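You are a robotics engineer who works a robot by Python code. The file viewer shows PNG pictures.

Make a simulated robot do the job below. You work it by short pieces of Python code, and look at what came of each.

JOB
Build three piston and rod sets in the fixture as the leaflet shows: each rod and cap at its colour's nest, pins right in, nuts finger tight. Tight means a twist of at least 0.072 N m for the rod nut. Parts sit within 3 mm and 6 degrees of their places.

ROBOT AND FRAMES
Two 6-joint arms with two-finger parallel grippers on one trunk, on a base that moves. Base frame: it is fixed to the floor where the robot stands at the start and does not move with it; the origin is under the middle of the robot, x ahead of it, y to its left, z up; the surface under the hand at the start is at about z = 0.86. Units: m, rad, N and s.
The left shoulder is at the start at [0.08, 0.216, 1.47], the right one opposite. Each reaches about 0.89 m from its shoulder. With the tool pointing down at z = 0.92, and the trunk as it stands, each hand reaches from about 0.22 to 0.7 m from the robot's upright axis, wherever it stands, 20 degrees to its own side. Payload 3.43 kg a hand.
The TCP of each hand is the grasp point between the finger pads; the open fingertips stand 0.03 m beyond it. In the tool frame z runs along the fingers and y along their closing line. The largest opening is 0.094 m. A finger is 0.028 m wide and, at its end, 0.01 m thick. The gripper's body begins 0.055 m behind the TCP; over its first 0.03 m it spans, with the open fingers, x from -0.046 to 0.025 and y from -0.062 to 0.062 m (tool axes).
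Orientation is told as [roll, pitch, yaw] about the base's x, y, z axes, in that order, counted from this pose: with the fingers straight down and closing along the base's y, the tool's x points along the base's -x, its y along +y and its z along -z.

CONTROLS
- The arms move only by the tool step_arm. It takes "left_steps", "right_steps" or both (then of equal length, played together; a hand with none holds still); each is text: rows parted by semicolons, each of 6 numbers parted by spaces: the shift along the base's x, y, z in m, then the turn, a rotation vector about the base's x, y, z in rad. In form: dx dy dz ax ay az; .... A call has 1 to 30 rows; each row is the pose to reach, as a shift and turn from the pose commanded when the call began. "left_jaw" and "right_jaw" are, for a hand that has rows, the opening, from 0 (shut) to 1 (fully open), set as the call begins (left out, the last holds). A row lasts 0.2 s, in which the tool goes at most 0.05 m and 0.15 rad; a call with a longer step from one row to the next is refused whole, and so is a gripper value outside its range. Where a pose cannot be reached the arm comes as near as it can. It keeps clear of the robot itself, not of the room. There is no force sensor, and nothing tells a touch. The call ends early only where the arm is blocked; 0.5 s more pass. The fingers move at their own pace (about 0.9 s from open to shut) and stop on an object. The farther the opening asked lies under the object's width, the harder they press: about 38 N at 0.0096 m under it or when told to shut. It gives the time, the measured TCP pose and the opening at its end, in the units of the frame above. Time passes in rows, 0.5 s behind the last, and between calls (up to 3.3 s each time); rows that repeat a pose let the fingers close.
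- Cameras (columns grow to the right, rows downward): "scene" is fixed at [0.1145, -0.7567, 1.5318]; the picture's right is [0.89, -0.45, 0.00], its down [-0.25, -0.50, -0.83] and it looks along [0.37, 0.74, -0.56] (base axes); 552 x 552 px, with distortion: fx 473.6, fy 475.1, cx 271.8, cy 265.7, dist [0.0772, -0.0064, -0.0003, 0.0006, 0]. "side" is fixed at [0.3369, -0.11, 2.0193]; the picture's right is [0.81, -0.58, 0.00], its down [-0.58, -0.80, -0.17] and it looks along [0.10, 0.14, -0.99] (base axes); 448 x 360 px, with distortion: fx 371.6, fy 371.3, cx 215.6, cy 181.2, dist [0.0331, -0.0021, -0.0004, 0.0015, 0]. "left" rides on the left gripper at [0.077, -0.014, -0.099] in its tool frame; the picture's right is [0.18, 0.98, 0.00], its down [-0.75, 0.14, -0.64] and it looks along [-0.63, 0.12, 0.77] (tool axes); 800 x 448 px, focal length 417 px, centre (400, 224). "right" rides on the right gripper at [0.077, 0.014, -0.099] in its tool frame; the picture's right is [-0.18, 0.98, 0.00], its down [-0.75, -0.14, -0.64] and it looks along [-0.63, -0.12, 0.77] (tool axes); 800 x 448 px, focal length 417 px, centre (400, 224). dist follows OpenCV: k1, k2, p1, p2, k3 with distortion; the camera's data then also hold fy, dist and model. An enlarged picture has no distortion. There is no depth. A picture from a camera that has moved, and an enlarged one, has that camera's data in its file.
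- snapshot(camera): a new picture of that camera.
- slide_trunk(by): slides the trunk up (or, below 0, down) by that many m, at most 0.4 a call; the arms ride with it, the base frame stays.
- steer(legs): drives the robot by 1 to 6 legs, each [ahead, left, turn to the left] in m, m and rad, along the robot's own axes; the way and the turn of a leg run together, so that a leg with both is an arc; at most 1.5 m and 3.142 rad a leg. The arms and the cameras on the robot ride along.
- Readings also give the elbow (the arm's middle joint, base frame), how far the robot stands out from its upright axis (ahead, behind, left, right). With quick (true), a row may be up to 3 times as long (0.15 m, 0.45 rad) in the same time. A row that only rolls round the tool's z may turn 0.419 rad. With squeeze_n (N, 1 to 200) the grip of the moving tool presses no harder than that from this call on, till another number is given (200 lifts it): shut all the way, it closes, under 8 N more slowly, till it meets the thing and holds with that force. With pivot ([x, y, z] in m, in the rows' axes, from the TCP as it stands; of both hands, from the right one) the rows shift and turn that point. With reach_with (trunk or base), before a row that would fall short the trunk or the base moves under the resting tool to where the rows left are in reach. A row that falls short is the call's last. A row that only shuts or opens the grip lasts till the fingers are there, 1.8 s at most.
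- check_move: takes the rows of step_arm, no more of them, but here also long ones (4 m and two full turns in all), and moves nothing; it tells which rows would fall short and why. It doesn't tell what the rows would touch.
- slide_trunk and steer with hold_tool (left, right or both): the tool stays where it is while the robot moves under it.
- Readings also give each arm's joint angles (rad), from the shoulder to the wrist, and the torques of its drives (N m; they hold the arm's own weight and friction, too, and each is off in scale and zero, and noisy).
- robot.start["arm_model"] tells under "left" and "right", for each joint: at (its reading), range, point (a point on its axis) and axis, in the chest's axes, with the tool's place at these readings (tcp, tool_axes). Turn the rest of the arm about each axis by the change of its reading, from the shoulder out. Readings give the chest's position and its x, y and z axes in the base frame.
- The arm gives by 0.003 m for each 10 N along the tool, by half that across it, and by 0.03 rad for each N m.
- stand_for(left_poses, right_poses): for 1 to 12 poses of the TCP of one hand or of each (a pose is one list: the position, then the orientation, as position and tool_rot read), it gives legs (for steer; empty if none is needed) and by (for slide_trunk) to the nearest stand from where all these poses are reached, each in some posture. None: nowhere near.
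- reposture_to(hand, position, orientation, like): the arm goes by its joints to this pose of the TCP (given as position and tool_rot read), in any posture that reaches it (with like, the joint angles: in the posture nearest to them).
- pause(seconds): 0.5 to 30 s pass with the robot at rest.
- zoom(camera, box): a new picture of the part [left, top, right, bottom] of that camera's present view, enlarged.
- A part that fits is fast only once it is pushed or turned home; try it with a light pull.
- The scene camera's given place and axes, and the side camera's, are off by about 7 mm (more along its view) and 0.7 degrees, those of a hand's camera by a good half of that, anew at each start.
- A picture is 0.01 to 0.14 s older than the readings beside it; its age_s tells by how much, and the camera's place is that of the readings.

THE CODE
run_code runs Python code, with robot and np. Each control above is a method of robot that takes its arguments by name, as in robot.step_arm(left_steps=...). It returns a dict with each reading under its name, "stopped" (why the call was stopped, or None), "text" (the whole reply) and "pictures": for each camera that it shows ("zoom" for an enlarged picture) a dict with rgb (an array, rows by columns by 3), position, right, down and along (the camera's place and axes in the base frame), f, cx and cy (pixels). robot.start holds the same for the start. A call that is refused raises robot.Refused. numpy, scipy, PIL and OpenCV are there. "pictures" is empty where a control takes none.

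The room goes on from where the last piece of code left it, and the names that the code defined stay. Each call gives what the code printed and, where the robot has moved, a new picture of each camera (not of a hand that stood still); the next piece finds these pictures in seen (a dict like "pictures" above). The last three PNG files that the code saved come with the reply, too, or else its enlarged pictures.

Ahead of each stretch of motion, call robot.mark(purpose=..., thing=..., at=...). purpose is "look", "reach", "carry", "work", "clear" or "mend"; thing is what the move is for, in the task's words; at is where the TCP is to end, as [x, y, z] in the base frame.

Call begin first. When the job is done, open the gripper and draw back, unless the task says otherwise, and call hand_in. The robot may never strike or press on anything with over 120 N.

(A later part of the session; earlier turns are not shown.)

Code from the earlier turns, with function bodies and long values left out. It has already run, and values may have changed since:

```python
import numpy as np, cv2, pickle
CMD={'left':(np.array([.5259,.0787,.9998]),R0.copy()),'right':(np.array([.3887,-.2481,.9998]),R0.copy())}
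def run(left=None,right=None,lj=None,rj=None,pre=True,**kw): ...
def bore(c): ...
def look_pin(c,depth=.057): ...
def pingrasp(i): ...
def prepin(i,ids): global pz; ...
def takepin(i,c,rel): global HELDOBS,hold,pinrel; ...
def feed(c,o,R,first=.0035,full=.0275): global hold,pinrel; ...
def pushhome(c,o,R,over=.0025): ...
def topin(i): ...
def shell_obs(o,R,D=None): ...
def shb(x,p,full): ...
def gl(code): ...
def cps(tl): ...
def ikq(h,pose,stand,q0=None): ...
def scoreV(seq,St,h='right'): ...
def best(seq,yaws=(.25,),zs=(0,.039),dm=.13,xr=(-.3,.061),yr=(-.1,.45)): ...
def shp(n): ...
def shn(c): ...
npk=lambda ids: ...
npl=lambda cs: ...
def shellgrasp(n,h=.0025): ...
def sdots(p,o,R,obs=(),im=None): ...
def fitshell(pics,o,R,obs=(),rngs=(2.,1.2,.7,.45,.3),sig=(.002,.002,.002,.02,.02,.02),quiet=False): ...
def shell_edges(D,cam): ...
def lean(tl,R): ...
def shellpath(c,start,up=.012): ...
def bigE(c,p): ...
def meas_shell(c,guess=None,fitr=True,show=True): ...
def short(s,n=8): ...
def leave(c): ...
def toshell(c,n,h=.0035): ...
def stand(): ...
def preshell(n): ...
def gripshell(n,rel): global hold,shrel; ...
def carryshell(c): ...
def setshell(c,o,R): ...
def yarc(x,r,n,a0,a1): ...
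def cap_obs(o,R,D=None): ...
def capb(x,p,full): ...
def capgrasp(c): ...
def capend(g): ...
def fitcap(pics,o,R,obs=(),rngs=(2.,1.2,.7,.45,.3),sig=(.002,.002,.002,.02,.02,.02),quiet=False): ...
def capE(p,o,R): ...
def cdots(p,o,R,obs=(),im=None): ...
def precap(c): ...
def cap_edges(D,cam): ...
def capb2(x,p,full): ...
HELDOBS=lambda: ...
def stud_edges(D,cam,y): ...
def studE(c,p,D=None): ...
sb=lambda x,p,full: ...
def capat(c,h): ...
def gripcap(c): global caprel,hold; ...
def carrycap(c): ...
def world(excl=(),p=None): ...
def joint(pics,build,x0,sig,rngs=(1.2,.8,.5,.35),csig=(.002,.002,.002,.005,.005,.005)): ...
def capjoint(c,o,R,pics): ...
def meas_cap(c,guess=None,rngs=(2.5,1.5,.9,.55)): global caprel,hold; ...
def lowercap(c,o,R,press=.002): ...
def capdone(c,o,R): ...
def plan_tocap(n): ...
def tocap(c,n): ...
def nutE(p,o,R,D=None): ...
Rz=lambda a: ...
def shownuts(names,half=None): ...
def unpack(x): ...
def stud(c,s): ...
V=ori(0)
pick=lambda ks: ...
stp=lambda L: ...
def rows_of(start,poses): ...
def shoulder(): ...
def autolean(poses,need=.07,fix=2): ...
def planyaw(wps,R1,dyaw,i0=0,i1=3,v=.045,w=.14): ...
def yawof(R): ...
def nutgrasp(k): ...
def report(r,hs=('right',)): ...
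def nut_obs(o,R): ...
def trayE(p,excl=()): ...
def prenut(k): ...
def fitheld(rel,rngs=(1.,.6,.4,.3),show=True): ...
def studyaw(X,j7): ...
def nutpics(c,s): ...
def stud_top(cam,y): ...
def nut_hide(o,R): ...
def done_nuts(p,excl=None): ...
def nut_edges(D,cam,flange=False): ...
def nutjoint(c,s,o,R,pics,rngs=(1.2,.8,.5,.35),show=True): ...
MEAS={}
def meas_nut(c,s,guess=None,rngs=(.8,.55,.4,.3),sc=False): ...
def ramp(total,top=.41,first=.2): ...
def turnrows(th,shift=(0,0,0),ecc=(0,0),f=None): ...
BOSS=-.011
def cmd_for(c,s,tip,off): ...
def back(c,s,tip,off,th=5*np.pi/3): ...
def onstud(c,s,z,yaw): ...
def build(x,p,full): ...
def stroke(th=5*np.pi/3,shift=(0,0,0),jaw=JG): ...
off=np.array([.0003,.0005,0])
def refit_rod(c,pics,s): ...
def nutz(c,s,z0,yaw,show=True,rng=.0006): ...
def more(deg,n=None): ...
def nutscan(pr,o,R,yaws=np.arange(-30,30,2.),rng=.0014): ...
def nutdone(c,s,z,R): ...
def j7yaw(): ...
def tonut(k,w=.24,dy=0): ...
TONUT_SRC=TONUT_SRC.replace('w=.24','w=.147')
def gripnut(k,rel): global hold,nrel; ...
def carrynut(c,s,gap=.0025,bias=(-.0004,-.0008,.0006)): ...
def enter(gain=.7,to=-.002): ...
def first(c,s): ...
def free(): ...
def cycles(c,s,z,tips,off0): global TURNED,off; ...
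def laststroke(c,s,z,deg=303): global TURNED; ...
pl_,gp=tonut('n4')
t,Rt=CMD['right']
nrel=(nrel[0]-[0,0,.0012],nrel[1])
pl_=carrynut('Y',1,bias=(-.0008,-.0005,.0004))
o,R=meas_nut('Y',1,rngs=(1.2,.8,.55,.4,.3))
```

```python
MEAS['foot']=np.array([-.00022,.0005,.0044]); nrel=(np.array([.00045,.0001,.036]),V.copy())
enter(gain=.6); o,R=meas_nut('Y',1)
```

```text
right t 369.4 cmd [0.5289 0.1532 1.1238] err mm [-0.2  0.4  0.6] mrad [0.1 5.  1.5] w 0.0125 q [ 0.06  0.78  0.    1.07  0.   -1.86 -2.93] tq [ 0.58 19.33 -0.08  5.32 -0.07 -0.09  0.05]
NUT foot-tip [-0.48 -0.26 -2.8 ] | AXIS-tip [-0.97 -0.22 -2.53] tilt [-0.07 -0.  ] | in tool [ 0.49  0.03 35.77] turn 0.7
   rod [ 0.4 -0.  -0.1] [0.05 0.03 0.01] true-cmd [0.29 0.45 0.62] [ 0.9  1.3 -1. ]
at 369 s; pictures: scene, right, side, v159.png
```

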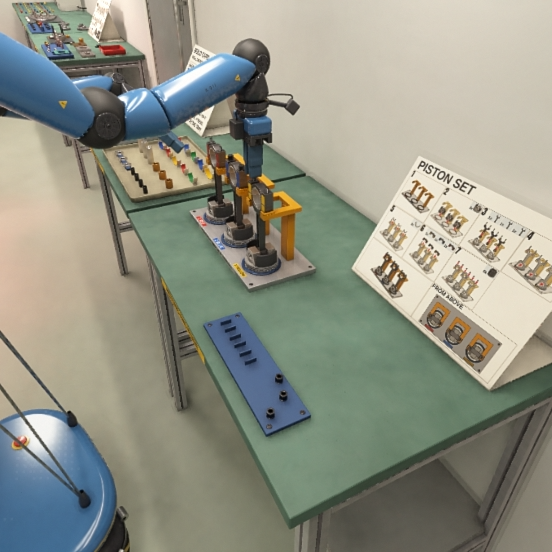

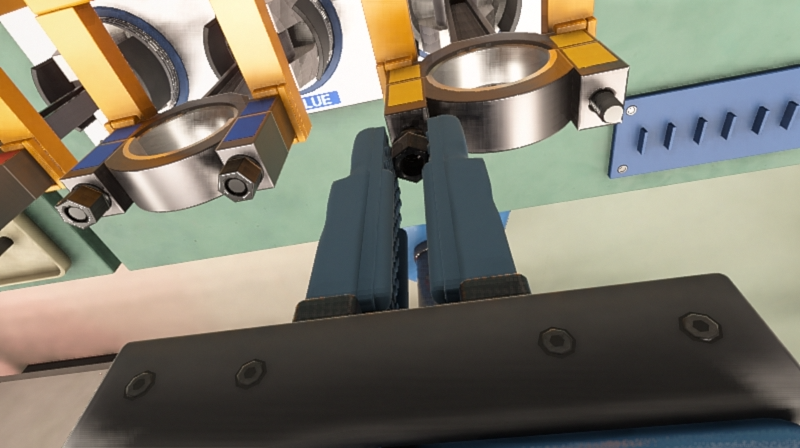

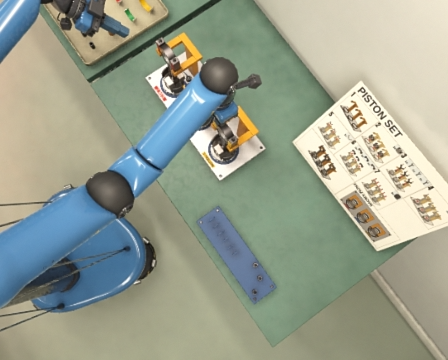

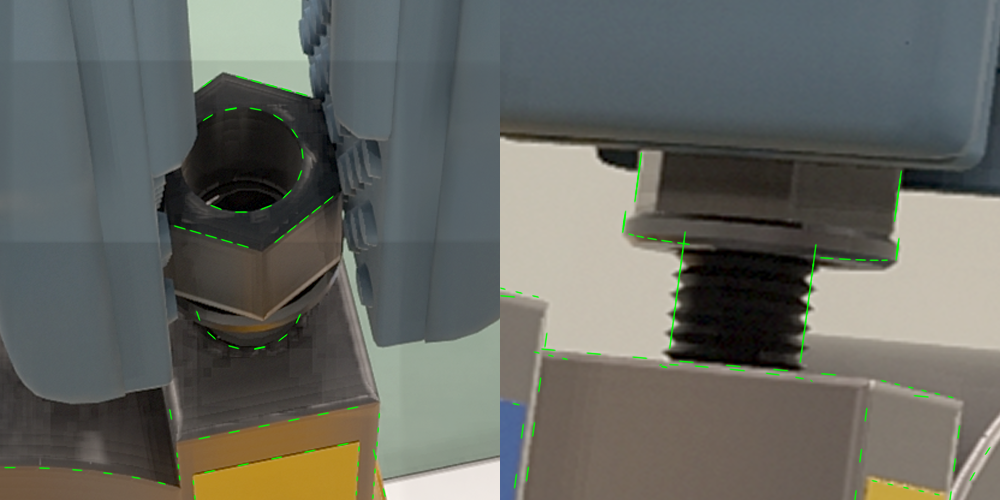

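```python
MEAS['foot'][2]=-.0032; J7=2.9
TURNED=first('Y',1); z,R=nutz('Y',1,-.0068,yawof(CMD['right'][1]),rng=.0012); print(TURNED)
```

```text
right t 373.6 cmd [0.5291 0.1531 1.1192] err mm [-0.7  0.2  1.6] mrad [-0.8  6.1  1.5] w 0.0125 q [ 0.06  0.79  0.    1.05  0.   -1.84  2.9 ] tq [ 0.15 17.98 -0.06  5.03 -0.09  0.23  0.06]
foot far -6.92 (51) near -6.80 (4) | AXIS [-0.63 -0.11] tips over cap 10.3 | in tool [ 0.05 -0.08 36.24] turn 0.4 nut yaw 25.6 true-cmd [-0.33  1.01  1.55] [-1. -1. 19.] rod [ 0.1  0.3 -0. ] [-0.02 -0.19  0.33]
334.1489861202961
at 374 s; pictures: scene, right, side, v160.png
```

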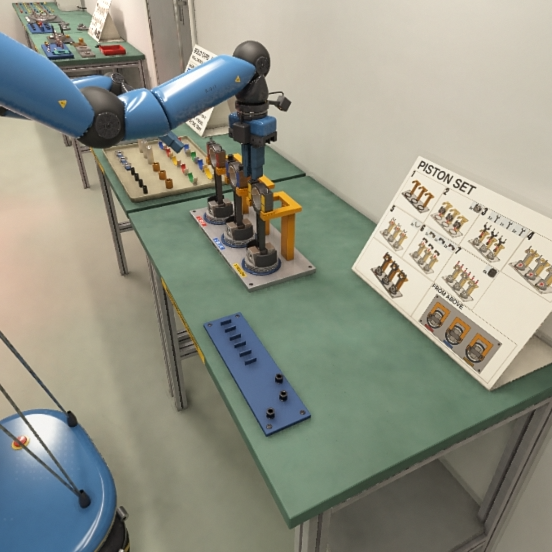

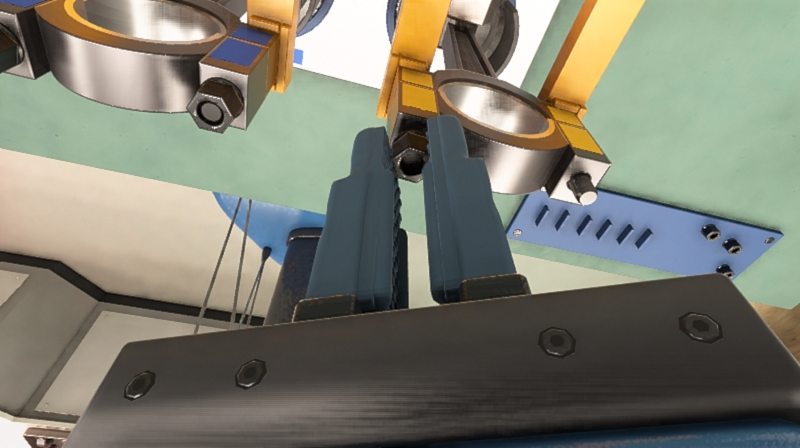

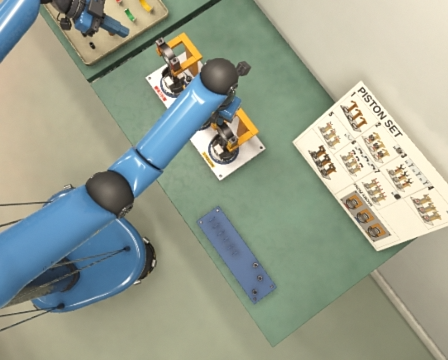

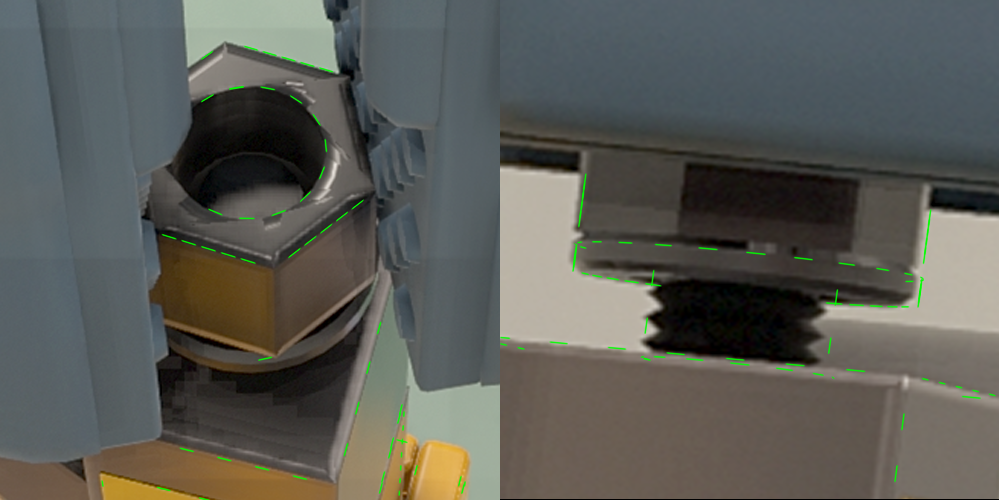

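```python
def cycles(c,s,z,tips,off0):
    global TURNED,off
    off=np.array(off0)
    for i,tip in enumerate(tips):
        back(c,s,tip,off); zz,R=nutz(c,s,z,yawof(CMD['right'][1]),show=(i==len(tips)-1),rng=.0005)
        off=off+.3*(MEAS['off']-off)
        assert np.linalg.norm(MEAS['axis'][:2])<.002 and abs(MEAS['turn'])<.25 and MEAS['axis'][2]+.0055-BOSS>.0056, 'check the nut'
        stroke(); TURNED+=300; z-=.000833
        if not free(): print('BINDS'); break
    return z
z=cycles('Y',1,-.0069,(.0078,.0072,.0072,.0069),(.0001,.0006,0.)); print(TURNED,z)
```

```text
right t 377.5 cmd [0.5294 0.1536 1.1183] err mm [-1.2 -0.5  0.5] mrad [8.9 4.2 0.5] w 0.0204 q [ 0.06  0.78  0.    1.05  0.01 -1.84 -2.34] tq [ 0.31 20.3  -0.07  5.78  0.03 -0.04  0.09]
foot far -6.90 (57) near -6.82 (14) | AXIS [-0.36  0.25] tips over cap 8.4 | in tool [-0.08  0.29 34.29] turn -1.2 nut yaw 23.1 true-cmd [-0.39  0.42  0.64] [ 4. -3.  3.] rod [ 0.1 -0.   0. ] [-0.06 -0.01  0.4 ]
right t 381.7 cmd [0.5294 0.1536 1.1174] err mm [-1.  -0.5  1.3] mrad [-4.   3.5 -0.5] w 0.0125 q [ 0.06  0.79  0.    1.05 -0.   -1.84  2.9 ] tq [-0.44 19.12 -0.06  5.14  0.18  0.04  0.07]
right t 385.5 cmd [0.5296 0.1534 1.1175] err mm [1.4 0.5 0.5] mrad [3.  9.7 5.5] w 0.0207 q [ 0.06  0.79  0.    1.03  0.   -1.83 -2.34] tq [ 0.61 20.04 -0.05  5.29  0.    0.12  0.05]
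foot far -7.68 (50) near -7.68 (11) | AXIS [0.86 0.6 ] tips over cap 7.3 | in tool [-0.82  1.31 33.99] turn 0.6 nut yaw 24.1 true-cmd [0.84 1.3  0.31] [ -1.   2. -11.] rod [0.1 0.1 0. ] [-0.05 -0.06  0.35]
right t 389.3 cmd [0.5296 0.1534 1.1167] err mm [-0.1  0.4  0. ] mrad [-1.  11.4 -1.6] w 0.0124 q [ 0.06  0.79  0.    1.03  0.   -1.83  2.9 ] tq [ 0.69 21.73 -0.06  6.13 -0.02  0.38  0.08]
right t 393.1 cmd [0.5294 0.1533 1.1175] err mm [ 0.4  0.8 -0. ] mrad [ 1.4 10.8  2.5] w 0.0207 q [ 0.06  0.79  0.    1.04  0.   -1.84 -2.34] tq [ 0.63 19.46  0.01  5.77  0.01  0.02  0.1 ]
foot far -8.54 (45) near -8.49 (12) | AXIS [ 0.04 -0.32] tips over cap 8.3 | in tool [-0.72  0.08 35.88] turn 0.8 nut yaw 24.9 true-cmd [0.61 0.75 1.36] [-1.  3. -4.] rod [0.3 0.4 0. ] [-0.08 -0.08  0.09]
right t 397.0 cmd [0.5294 0.1533 1.1167] err mm [0.3 1.8 0.1] mrad [ 0.3  8.7 -3.6] w 0.0125 q [ 0.06  0.79  0.    1.04  0.   -1.83  2.9 ] tq [ 0.66 21.01 -0.03  5.88 -0.29  0.1   0.03]
right t 400.8 cmd [0.5296 0.1536 1.1169] err mm [0.5 1.2 0.4] mrad [ 6.   8.7 -0.5] w 0.0205 q [ 0.06  0.79  0.    1.04  0.01 -1.83 -2.34] tq [ 0.19 20.11 -0.06  5.35 -0.09  0.02  0.06]
foot far -9.37 (39) near -9.32 (12) | AXIS [ 1.03 -0.22] tips over cap 7.2 | in tool [-1.43  0.8  35.6 ] turn -0.3 nut yaw 23.1 true-cmd [0.97 0.2  0.91] [  4.  -0. -12.] rod [0.1 0.2 0.1] [-0.14 -0.02  0.34]
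right t 404.6 cmd [0.5296 0.1536 1.116 ] err mm [1.2 0.2 0.4] mrad [-0.2  7.4 -3.6] w 0.013 q [ 0.06  0.79  0.    1.04  0.   -1.83  2.91] tq [ 1.01 20.34 -0.07  5.75 -0.18 -0.27  0.07]
1534.148986120296 -0.010232000000000002
at 405 s; pictures: scene, right, side, v161.png
```

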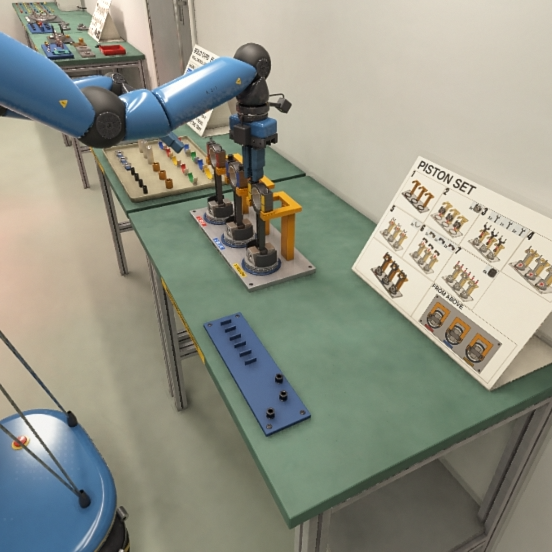

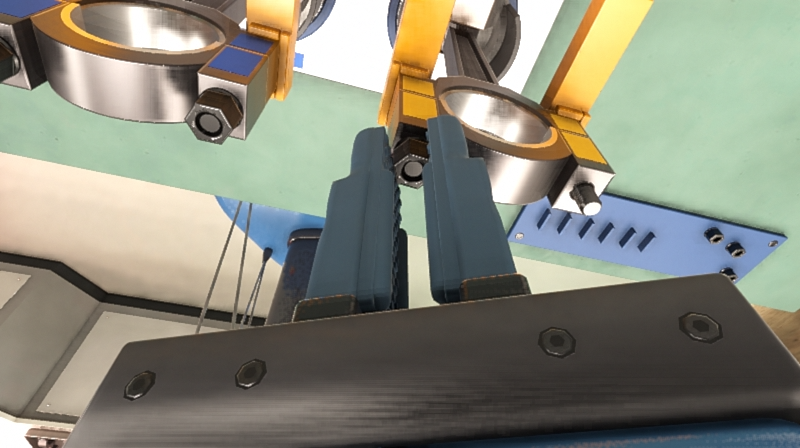

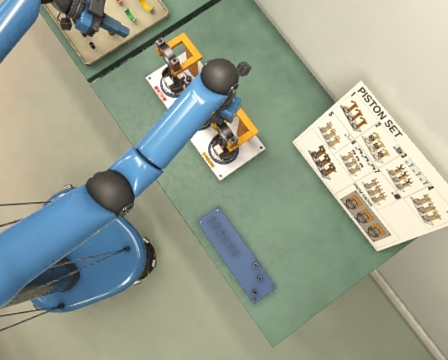

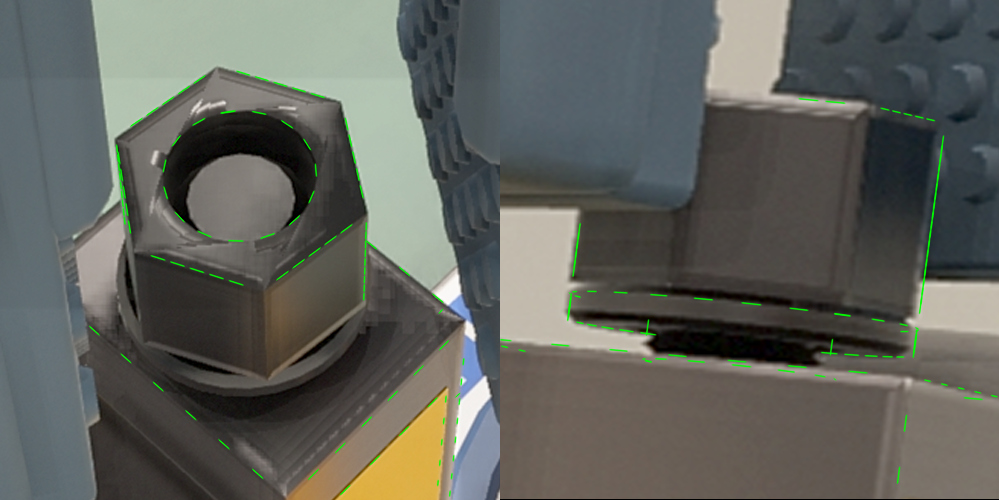

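```python
z,R=laststroke('Y',1,z,deg=303)
```

```text
right t 408.3 cmd [0.5291 0.1536 1.1168] err mm [ 0.1 -0.6  0. ] mrad [9.  7.8 4.5] w 0.0205 q [ 0.06  0.78  0.    1.05  0.01 -1.84 -2.34] tq [ 0.53 20.21 -0.04  5.44  0.02  0.14  0.07]
foot far -10.23 (58) near -10.18 (10) | AXIS [-0.5   0.01] tips over cap 7.5 | in tool [-0.04  0.08 36.66] turn 0.7 nut yaw 24.6 true-cmd [-0.2   0.37  1.25] [ 4. -2. -4.] rod [-0.   0.1  0.1] [-0.15 -0.06  0.36]
right t 412.7 cmd [0.5291 0.1536 1.116 ] err mm [ 0.6 -0.1  0.3] mrad [-2.6  8.5  8.8] w 0.0124 q [ 0.06  0.79  0.    1.04 -0.   -1.83  2.95] tq [-0.18 18.79 -0.01  4.65  0.42 -0.33  0.37]
q7 2.946 tq7 0.37 w 0.0124
foot far -10.65 (37) near -10.65 (3) | AXIS [-0.08 -0.02] tips over cap 6.4 | in tool [-0.23 -0.02 36.1 ] turn 3.9 nut yaw 26.5 true-cmd [0.48 1.08 0.94] [-4. -1. 10.] rod [-0.2  0.6  0. ] [-0.1  -0.28 -0.57]
at 413 s; pictures: scene, side, v162.png
```

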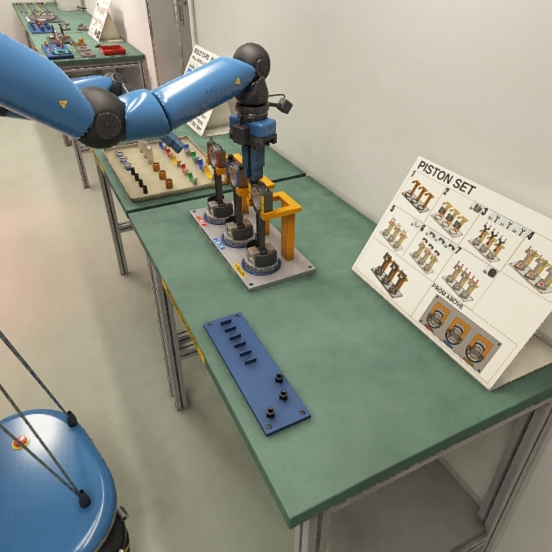

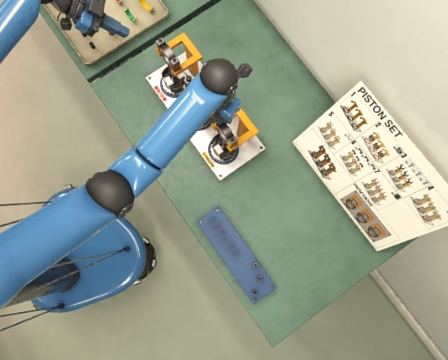

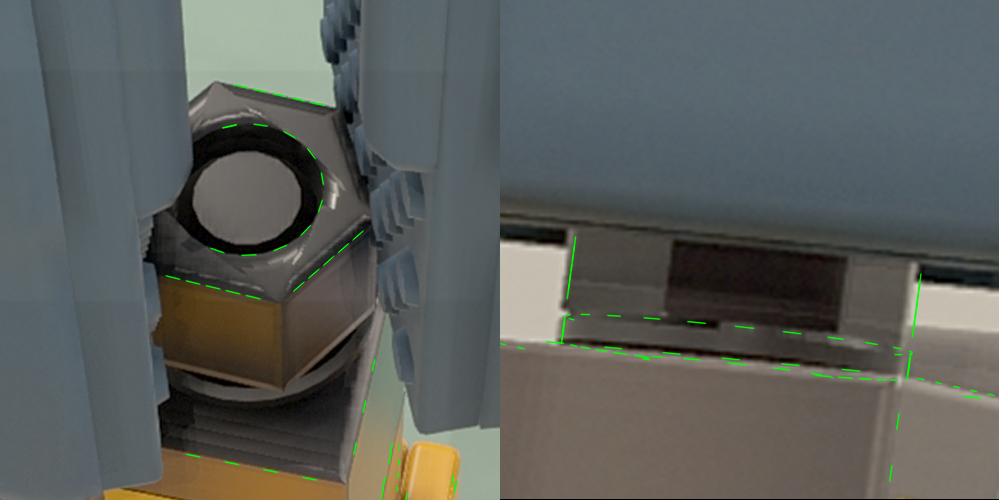

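```python
nutdone('Y',1,-.0111,R)
TONUT_SRC=TONUT_SRC.replace('[0,0,.0012]','[0,0,.0007]'); exec(TONUT_SRC)
pl_,gp=tonut('n3')
robot.mark(purpose='reach',thing='rod nut',at=gp.tolist())
for q in pl_[:8]: print(q[0].round(4),round(yawof(q[1]),2))
```

```text
25 rows; ik err 0.0000 margin 0.05 maxdq 0.19 q [ 0.78  0.61  0.    0.69 -0.   -1.3  -0.29] | finger-capAY 0.6@1, finger-setY1 3.5@3, finger-nut3 4.1@24, finger-capY 5.4@1, finger-tray 5.8@25, finger-studLY 7.3@1, finger-nut5 9.2@25
[0.16 0.15 0.13 0.1  0.07 0.07 0.08 0.08 0.09 0.09 0.1  0.12 0.15 0.18 0.22 0.25 0.29 0.31 0.28 0.25 0.21 0.17 0.14 0.12 0.11]
max step 0.0258 0.148
every row is in reach
[0.01 0.04 0.08 0.1  0.11 0.1  0.09 0.07 0.04 0.02 0.   0.   0.   0.   0.   0.   0.   0.   0.   0.   0.   0.   0.   0.  ] 25
[0.5291 0.1536 1.116 ] -2.77
[0.5291 0.1536 1.1193] -2.77
[0.5272 0.1525 1.1274] -2.77
[0.515  0.1454 1.1337] -2.71
[0.4974 0.13   1.1311] -2.59
[0.4856 0.1102 1.1218] -2.44
[0.4778 0.0888 1.1098] -2.3
[0.4701 0.0673 1.0978] -2.15
at 413 s; pictures: scene, side
```

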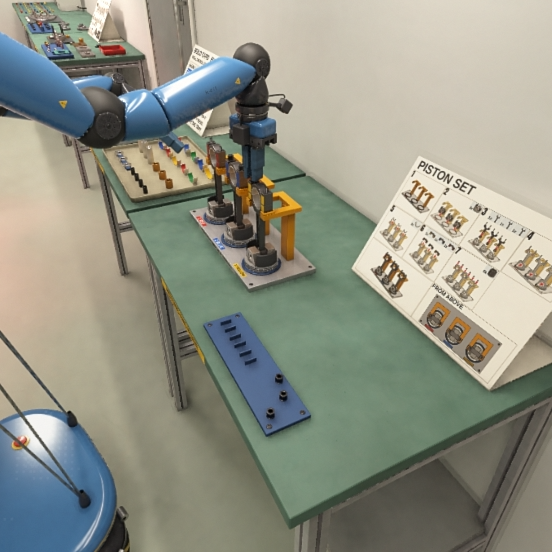

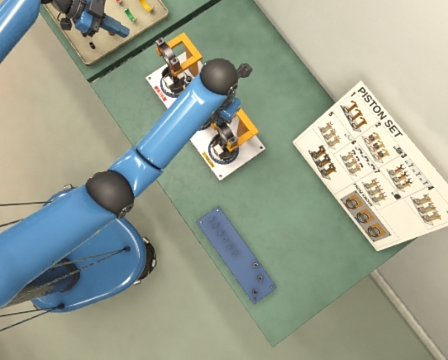

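```python
run(right=pl_,rj=.255); nrel=prenut('n3')
```

```text
right t 419.1 cmd [ 0.3994 -0.2252  0.9029] err mm [1.3 1.7 0.4] mrad [-0.7 -6.8 -0.1] w 0.0245 q [ 0.78  0.59  0.    0.72 -0.   -1.31 -0.29] tq [ 0.25 17.4  -0.06  4.94  0.    0.1   0.08]
nut moved [ 0.04 -0.14] in tool [-0.02 -1.21 35.91] turn [ 0.26 -0.17 -0.41] true-cmd [ 0.44  1.18 -0.29] [-3.7 -4.  -2.4]
at 419 s; pictures: scene, right, side, v163.png
```

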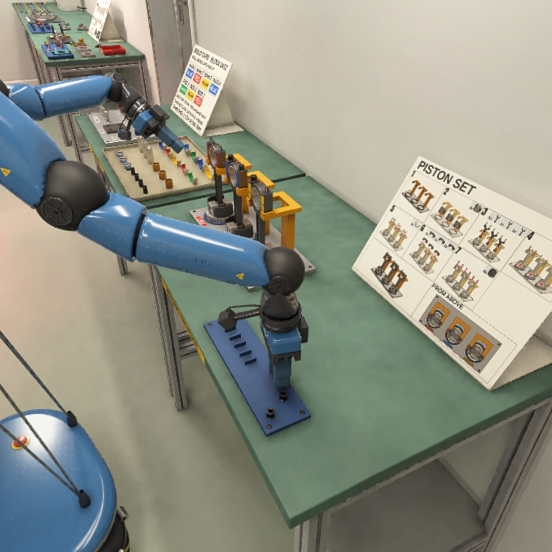

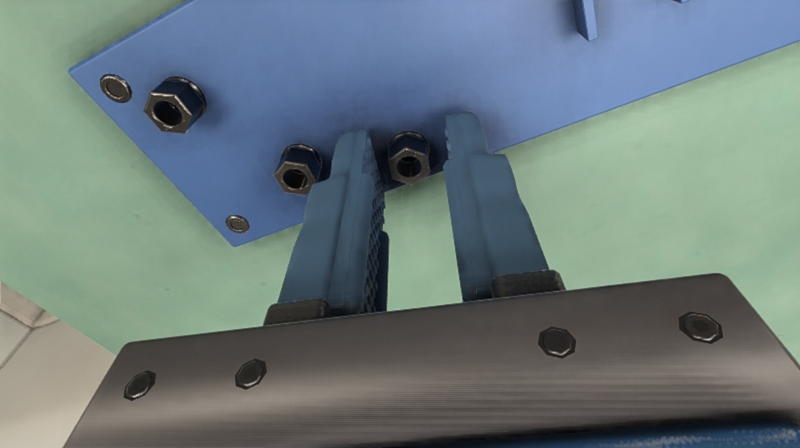

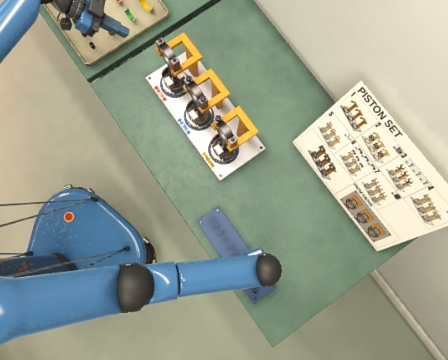

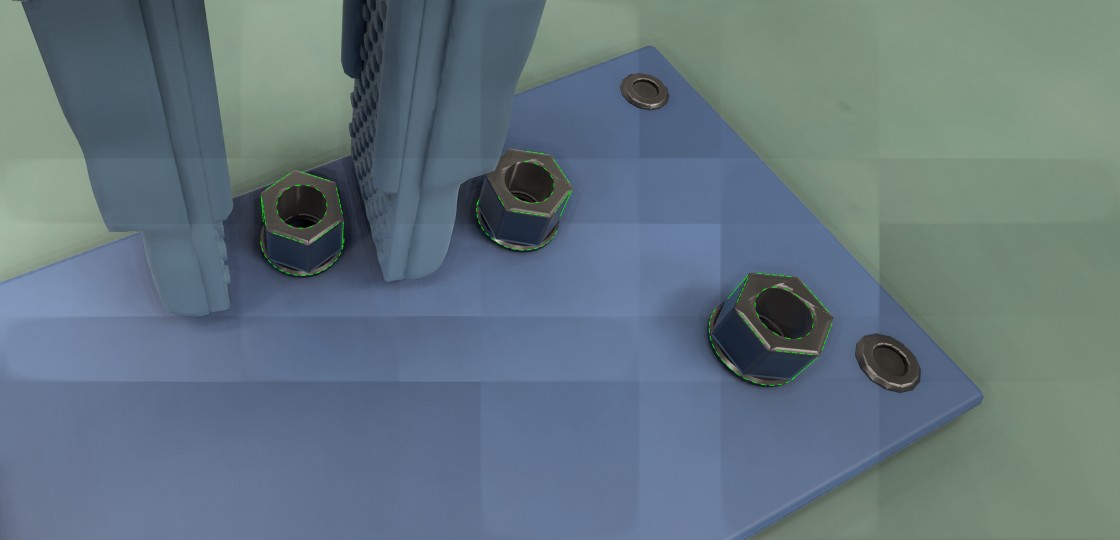

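```python
J7=2.93
gripnut('n3',nrel); pl_=carrynut('Y',-1,bias=(-.0005,-.0008,0.))
for q in pl_[-10:]: print(q[0].round(4),round(yawof(q[1]),2))
```

```text
right t 419.8 cmd [ 0.3994 -0.2252  0.9029] err mm [0.4 1.  0.4] mrad [-0.7 -6.8 -0.1] w 0.0127 q [ 0.78  0.59  0.    0.72 -0.   -1.31 -0.29] tq [ 0.37 16.72 -0.09  5.08  0.01  0.    0.05]
held nut in tool [ 0.24 -0.01 35.91]
27 rows; ik err 0.0000 margin 0.06 maxdq 0.13 q [ 0.18  0.76  0.    1.14 -0.   -1.89 -2.93] | held-tray 1.8@1, held-studRY 3.5@27, finger-tray 7.7@1, finger-studRY 8.6@27, held-table 9.1@1, held-capAY 12.3@27, held-capY 13.5@27, finger-capAY 14.6@27, finger-nut5 14.7@1, finger-table 14.9@1
[0.13 0.16 0.2  0.22 0.24 0.25 0.27 0.28 0.29 0.3  0.31 0.29 0.27 0.25 0.23 0.2  0.16 0.12 0.09 0.07 0.07 0.07 0.08 0.08 0.08 0.09 0.09]
max step 0.0343 0.146
every row is in reach
[0.   0.   0.   0.   0.   0.   0.   0.   0.   0.   0.   0.   0.   0.   0.   0.   0.   0.01 0.03 0.05 0.06 0.05 0.04 0.02 0.01 0.   0.  ] 27
[ 0.4881 -0.0196  1.0831] 2.11
[0.5004 0.0024 1.1063] 2.25
[0.5114 0.0232 1.126 ] 2.4
[0.5182 0.04   1.1355] 2.54
[0.5216 0.0536 1.1365] 2.69
[0.5247 0.0668 1.1367] 2.83
[0.5268 0.0766 1.1357] 2.95
[0.5278 0.082  1.1332] 3.0
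[0.5281 0.0847 1.1308] 3.0
[0.5282 0.0857 1.13  ] 3.0
at 420 s; pictures: scene, right, side, v164.png
```

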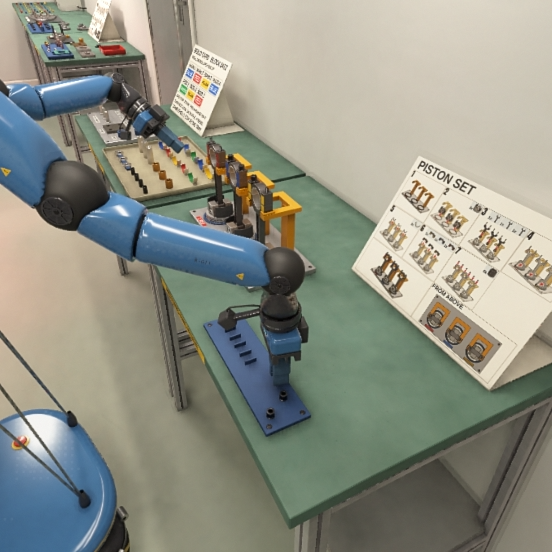

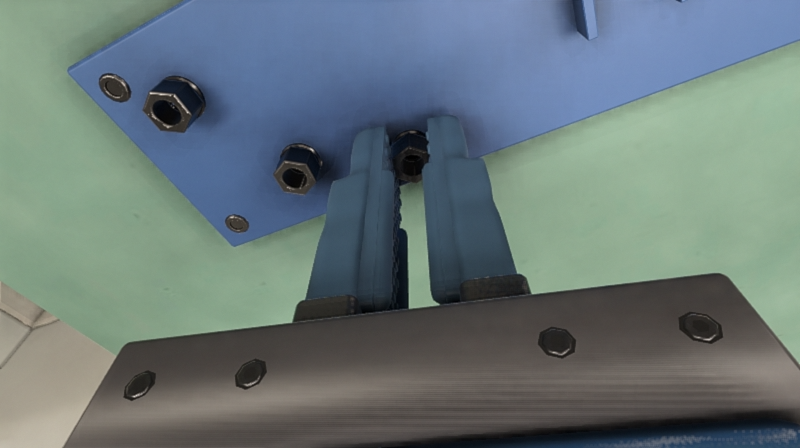

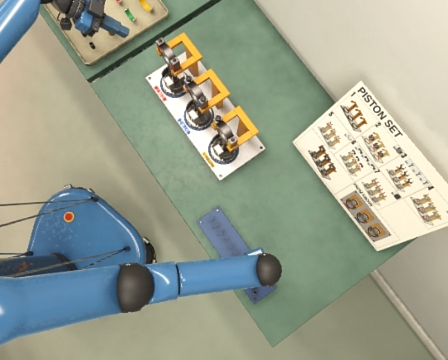

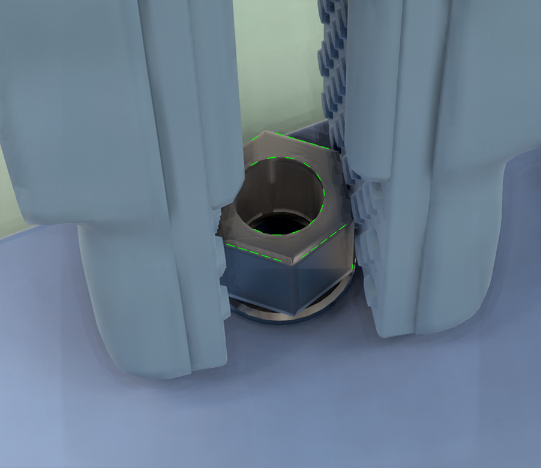

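```python
run(right=pl_)
o,R=meas_nut('Y',-1,rngs=(1.,.7,.5,.35,.3),sc=True)
```

```text
right t 425.5 cmd [0.5282 0.0857 1.13  ] err mm [-0.3  2.3 -0.4] mrad [2.  1.7 0.2] w 0.0127 q [ 0.18  0.75  0.    1.14  0.   -1.9  -2.93] tq [ 0.31 19.29 -0.01  5.7  -0.03  0.13  0.1 ]
NUT foot-tip [-0.19  0.95  2.24] | AXIS-tip [-0.49  0.94  2.82] tilt [-0.16 -0.27] | in tool [ 0.3  -0.04 36.07] turn -3.0
   rod [-0.1  0.4  0.1] [-0.13  0.05 -0.68] true-cmd [0.48 1.43 0.01] [ 2.5 -0.1 -6.4]
at 426 s; pictures: scene, right, side, v165.png
```

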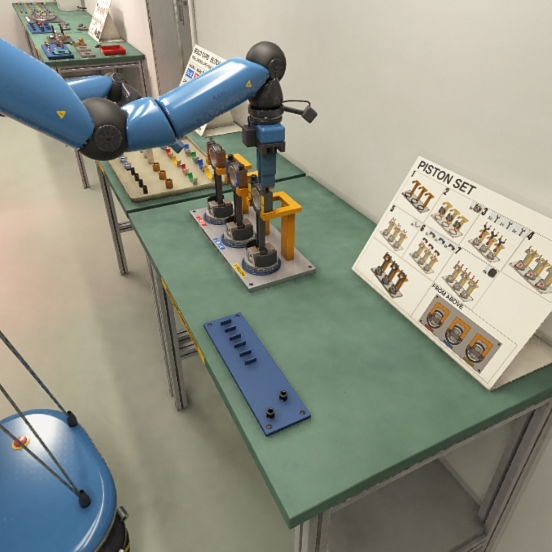

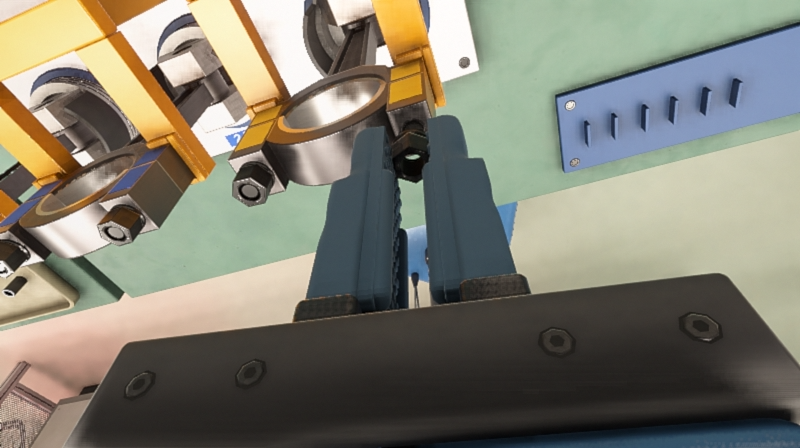

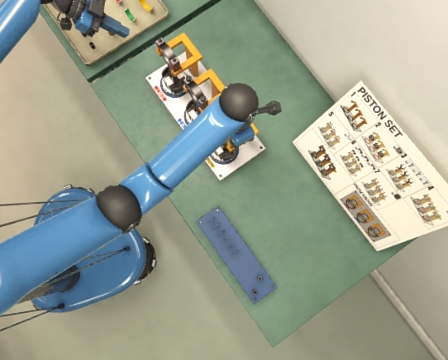

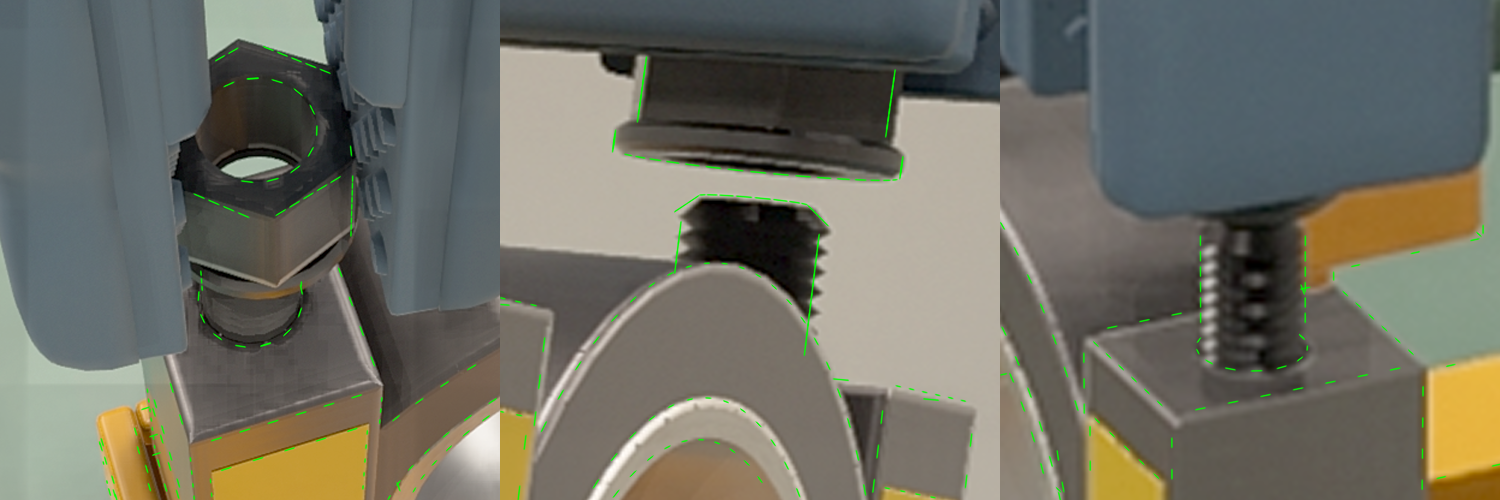

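```python
enter(gain=.6); o,R=meas_nut('Y',-1)
```

```text
right t 426.4 cmd [0.5283 0.0851 1.1258] err mm [-0.9  0.3  1. ] mrad [ 2.3  3.7 -1.8] w 0.0127 q [ 0.18  0.75  0.    1.14  0.   -1.89 -2.93] tq [ 0.75 19.21 -0.08  5.67 -0.01  0.16  0.01]
NUT foot-tip [-0.57  0.47 -1.37] | AXIS-tip [-0.87  0.49 -0.92] tilt [-0.11 -0.3 ] | in tool [ 0.3  -0.01 35.96] turn -1.7
   rod [-0.1  0.4  0.1] [-0.17  0.05 -0.76] true-cmd [-0.04  1.6   0.54] [ 2.3  0.9 -8.1]
at 426 s; pictures: scene, right, side, v166.png
```

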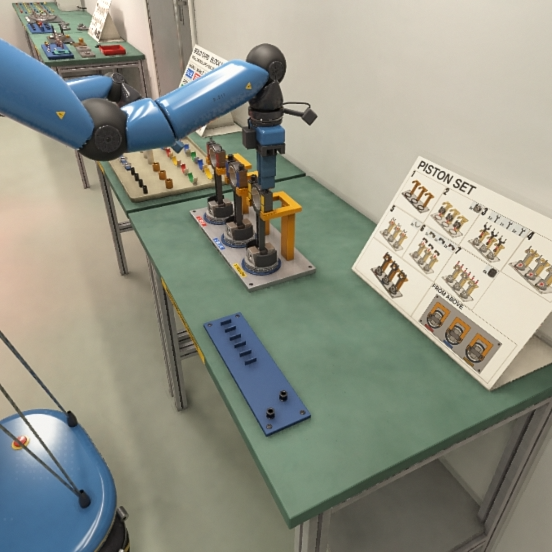

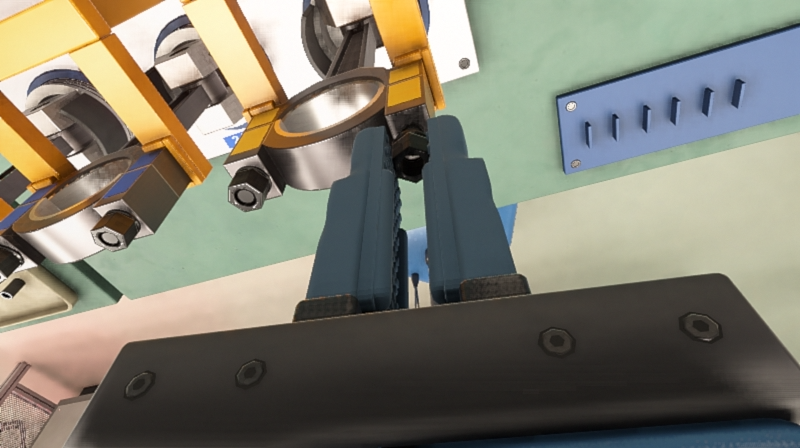

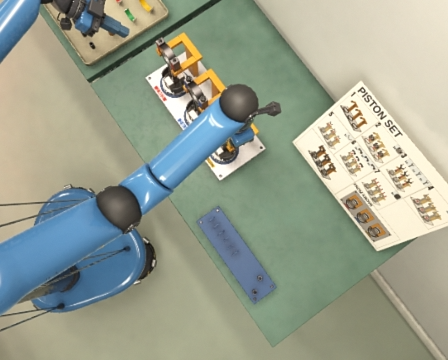

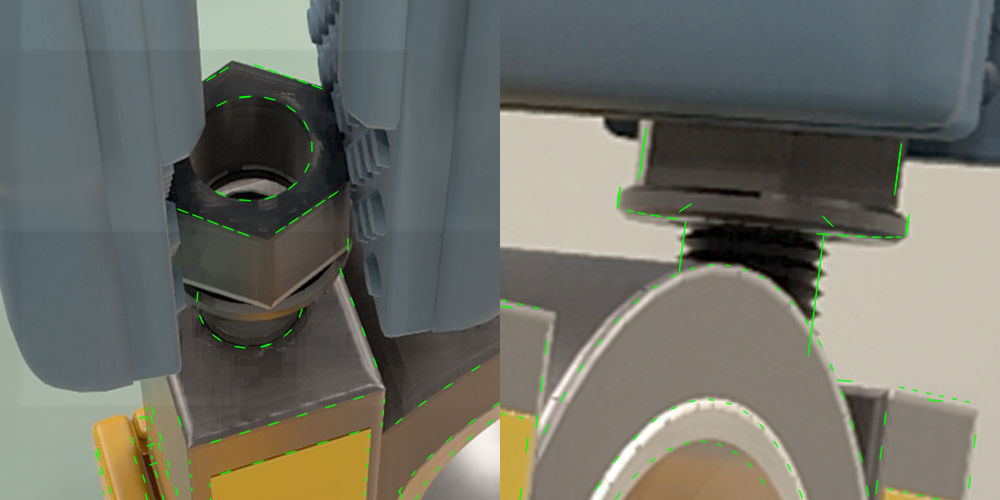

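```python
t,Rt=CMD['right']; d=np.array([.0004,-.00035,0])
run(right=[(t+d+[0,0,-.0006],Rt),(t+d+[0,0,-.0026],Rt)])
o,R=meas_nut('Y',-1)
```

```text
right t 427.1 cmd [0.5287 0.0847 1.1232] err mm [-0.8  0.4 -0.4] mrad [ 4.   1.5 -1.8] w 0.0127 q [ 0.18  0.75  0.    1.13  0.   -1.88 -2.93] tq [ 0.56 18.97 -0.08  5.7  -0.31  0.11  0.04]
NUT foot-tip [-0.3  -0.38 -3.71] | AXIS-tip [-0.5  -0.44 -3.03] tilt [-0.23 -0.29] | in tool [ 0.19 -0.08 36.19] turn -3.4
   rod [-0.1  0.4  0.1] [-0.14  0.06 -0.72] true-cmd [-0.13  0.98  0.98] [ 2.7 -0.9 -7.6]
at 427 s; pictures: scene, right, side, v167.png
```

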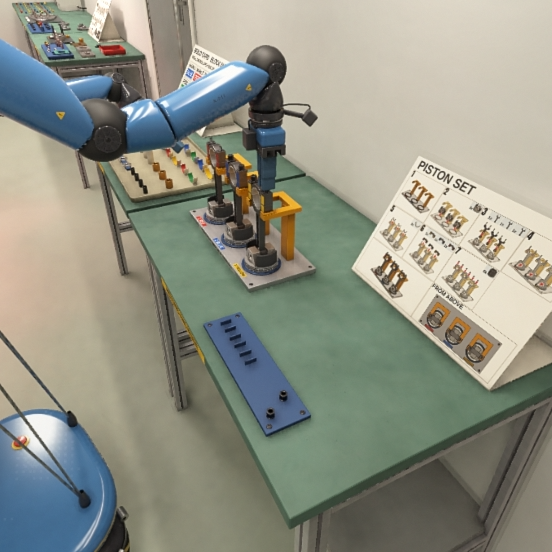

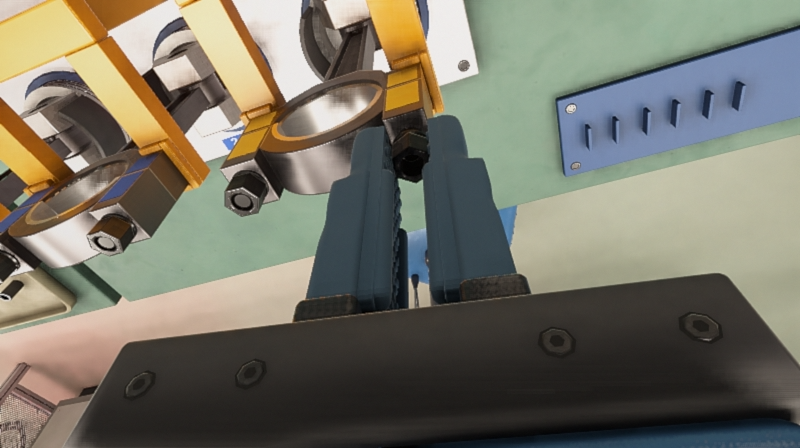

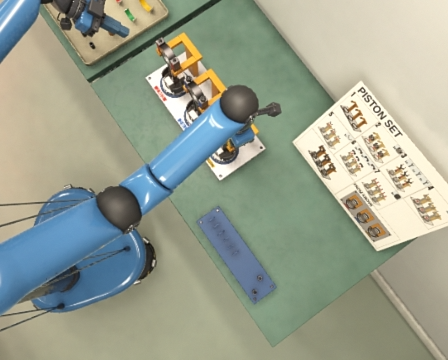

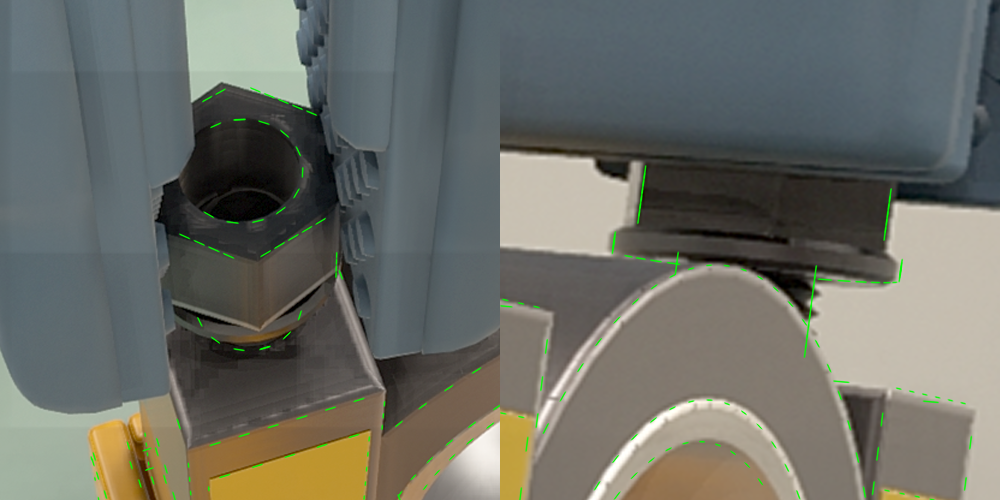

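```python
J7=2.9
TURNED=first('Y',-1); z,R=nutz('Y',-1,-.0068,yawof(CMD['right'][1]),rng=.0012); print(TURNED)
```

```text
right t 431.4 cmd [0.5289 0.0848 1.1191] err mm [-1.   0.7  2.1] mrad [-2.8  4.2 -6.8] w 0.0127 q [ 0.18  0.75  0.    1.11 -0.   -1.87  2.9 ] tq [ 0.02 17.19 -0.03  4.69  0.01  0.46  0.11]
foot far -6.82 (52) near -6.45 (16) | AXIS [-0.52 -0.04] tips over cap 10.4 | in tool [-0.03 -0.05 36.27] turn 0.3 nut yaw 19.2 true-cmd [-0.29  1.06  2.04] [-4. -2.  4.] rod [-0.1 -0.1  0. ] [-0.16 -0.16 -0.47]
333.97709878175687
at 431 s; pictures: scene, right, side, v168.png
```

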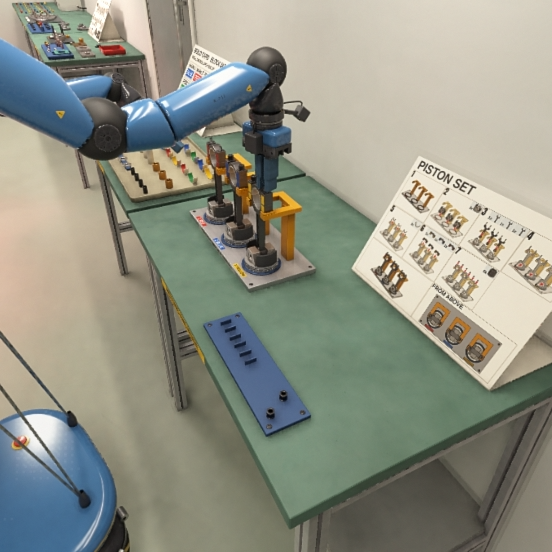

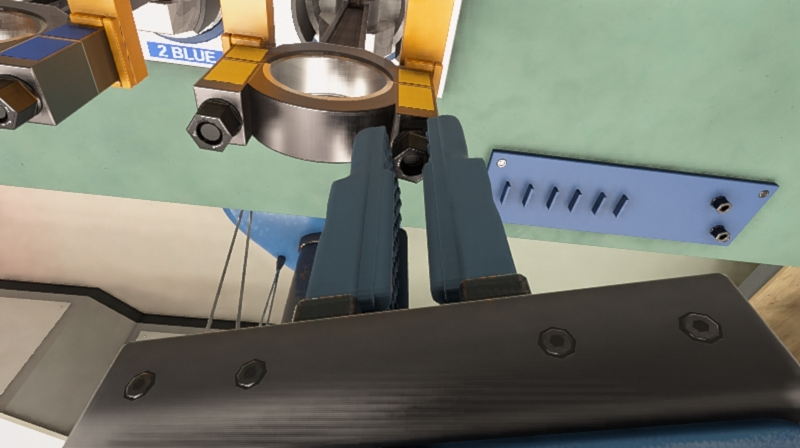

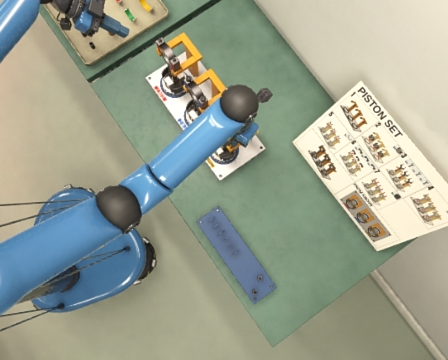

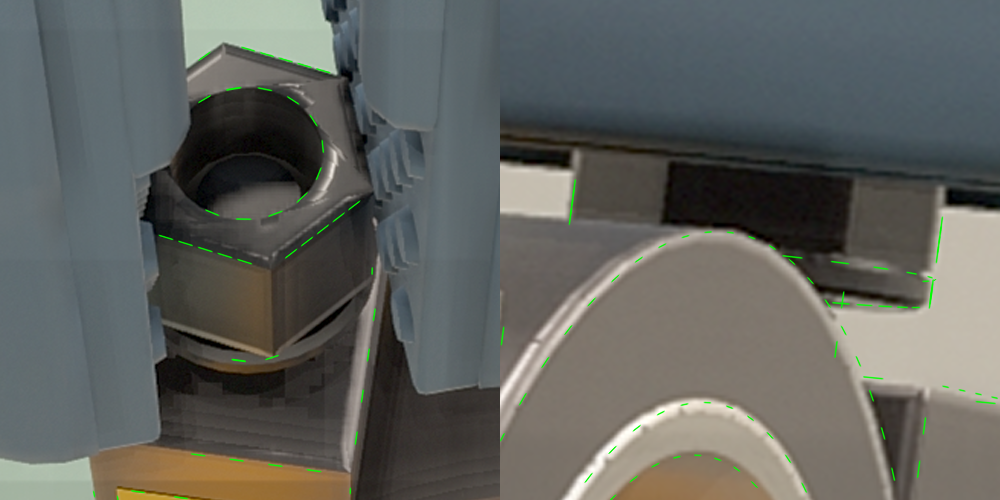

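```python
z=cycles('Y',-1,-.00685,(.0078,.0072,.0072,.0069),(0.,.0008,.0005)); print(TURNED,z)
```

```text
right t 435.2 cmd [0.5292 0.085  1.118 ] err mm [ 1.2  1.2 -0.2] mrad [6.7 8.1 5.2] w 0.0203 q [ 0.18  0.76  0.    1.1   0.01 -1.87 -2.34] tq [ 0.25 19.36 -0.08  5.76 -0.03  0.    0.1 ]
foot far -6.88 (49) near -6.85 (13) | AXIS [0.79 0.5 ] tips over cap 7.3 | in tool [-0.72  1.15 33.14] turn 0.3 nut yaw 18.6 true-cmd [ 0.88  1.08 -0.1 ] [ 2.  3. -4.] rod [-0.1 -0.1  0. ] [-0.07 -0.12 -0.46]
right t 439.1 cmd [0.5292 0.085  1.1171] err mm [-0.1  0.7 -0.2] mrad [-4.7  9.9 -0.8] w 0.0124 q [ 0.18  0.76  0.    1.1  -0.   -1.86  2.9 ] tq [ 0.42 19.57 -0.03  5.41  0.2   0.17  0.08]
right t 443.0 cmd [0.529  0.0848 1.1175] err mm [ 0.3  1.2 -0.2] mrad [ 5.5  5.1 -0.8] w 0.0205 q [ 0.18  0.75  0.    1.11  0.   -1.86 -2.34] tq [ 0.37 19.43 -0.04  5.34  0.07 -0.02  0.08]
foot far -7.68 (50) near -7.71 (12) | AXIS [ 0.4  -0.27] tips over cap 7.2 | in tool [-0.95  0.36 33.92] turn 0.4 nut yaw 18.5 true-cmd [0.66 1.1  0.36] [-1. -3. -7.] rod [-0.1  0.3  0. ] [-0.07 -0.14 -0.31]
right t 446.8 cmd [0.529  0.0848 1.1166] err mm [-1.   0.8 -0.3] mrad [-3.5  6.1 -2.8] w 0.0126 q [ 0.18  0.75  0.    1.1   0.   -1.86  2.9 ] tq [ 0.13 18.14 -0.05  5.23  0.01 -0.39  0.06]
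right t 450.4 cmd [0.529  0.0852 1.1175] err mm [0.1 0.4 0.1] mrad [4.8 4.4 4.2] w 0.0206 q [ 0.18  0.75  0.    1.11  0.   -1.86 -2.34] tq [ 0.61 19.1  -0.06  5.73  0.06  0.14  0.11]
foot far -8.39 (52) near -8.52 (12) | AXIS [0.15 0.54] tips over cap 7.4 | in tool [-0.15  0.81 34.78] turn 1.4 nut yaw 19.5 true-cmd [0.49 1.23 0.49] [ 1.  1. -7.] rod [-0.1  0.1  0. ] [-0.05 -0.11 -0.36]
right t 455.3 cmd [0.529  0.0852 1.1166] err mm [ 1.3  1.  -0.4] mrad [-5.7  6.5 -1.8] w 0.0125 q [ 0.17  0.75  0.    1.1  -0.   -1.86  2.9 ] tq [ 0.34 22.3   0.    6.56 -0.02  0.23  0.04]
right t 459.2 cmd [0.529  0.0849 1.1171] err mm [0.2 1.5 0.6] mrad [1.7 9.9 6.2] w 0.0206 q [ 0.18  0.75  0.    1.11  0.   -1.87 -2.34] tq [ 0.57 19.03  0.    5.72 -0.06  0.05  0.09]
foot far -9.27 (48) near -9.40 (9) | AXIS [-0.57 -0.33] tips over cap 7.7 | in tool [-0.26 -0.29 35.94] turn -0.2 nut yaw 18.0 true-cmd [0.5  0.76 1.21] [-1.  1.  3.] rod [0.3 0.1 0.1] [-0.09 -0.11  0.15]
right t 463.7 cmd [0.529  0.0849 1.1163] err mm [0.4 0.2 0.8] mrad [-0.9  8.  -0.8] w 0.0126 q [ 0.18  0.75  0.    1.11 -0.   -1.87  2.9 ] tq [-0.31 19.55 -0.06  5.78  0.26 -0.12 -0.01]
1533.977098781757 -0.010182000000000002
at 464 s; pictures: scene, right, side, v169.png
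```

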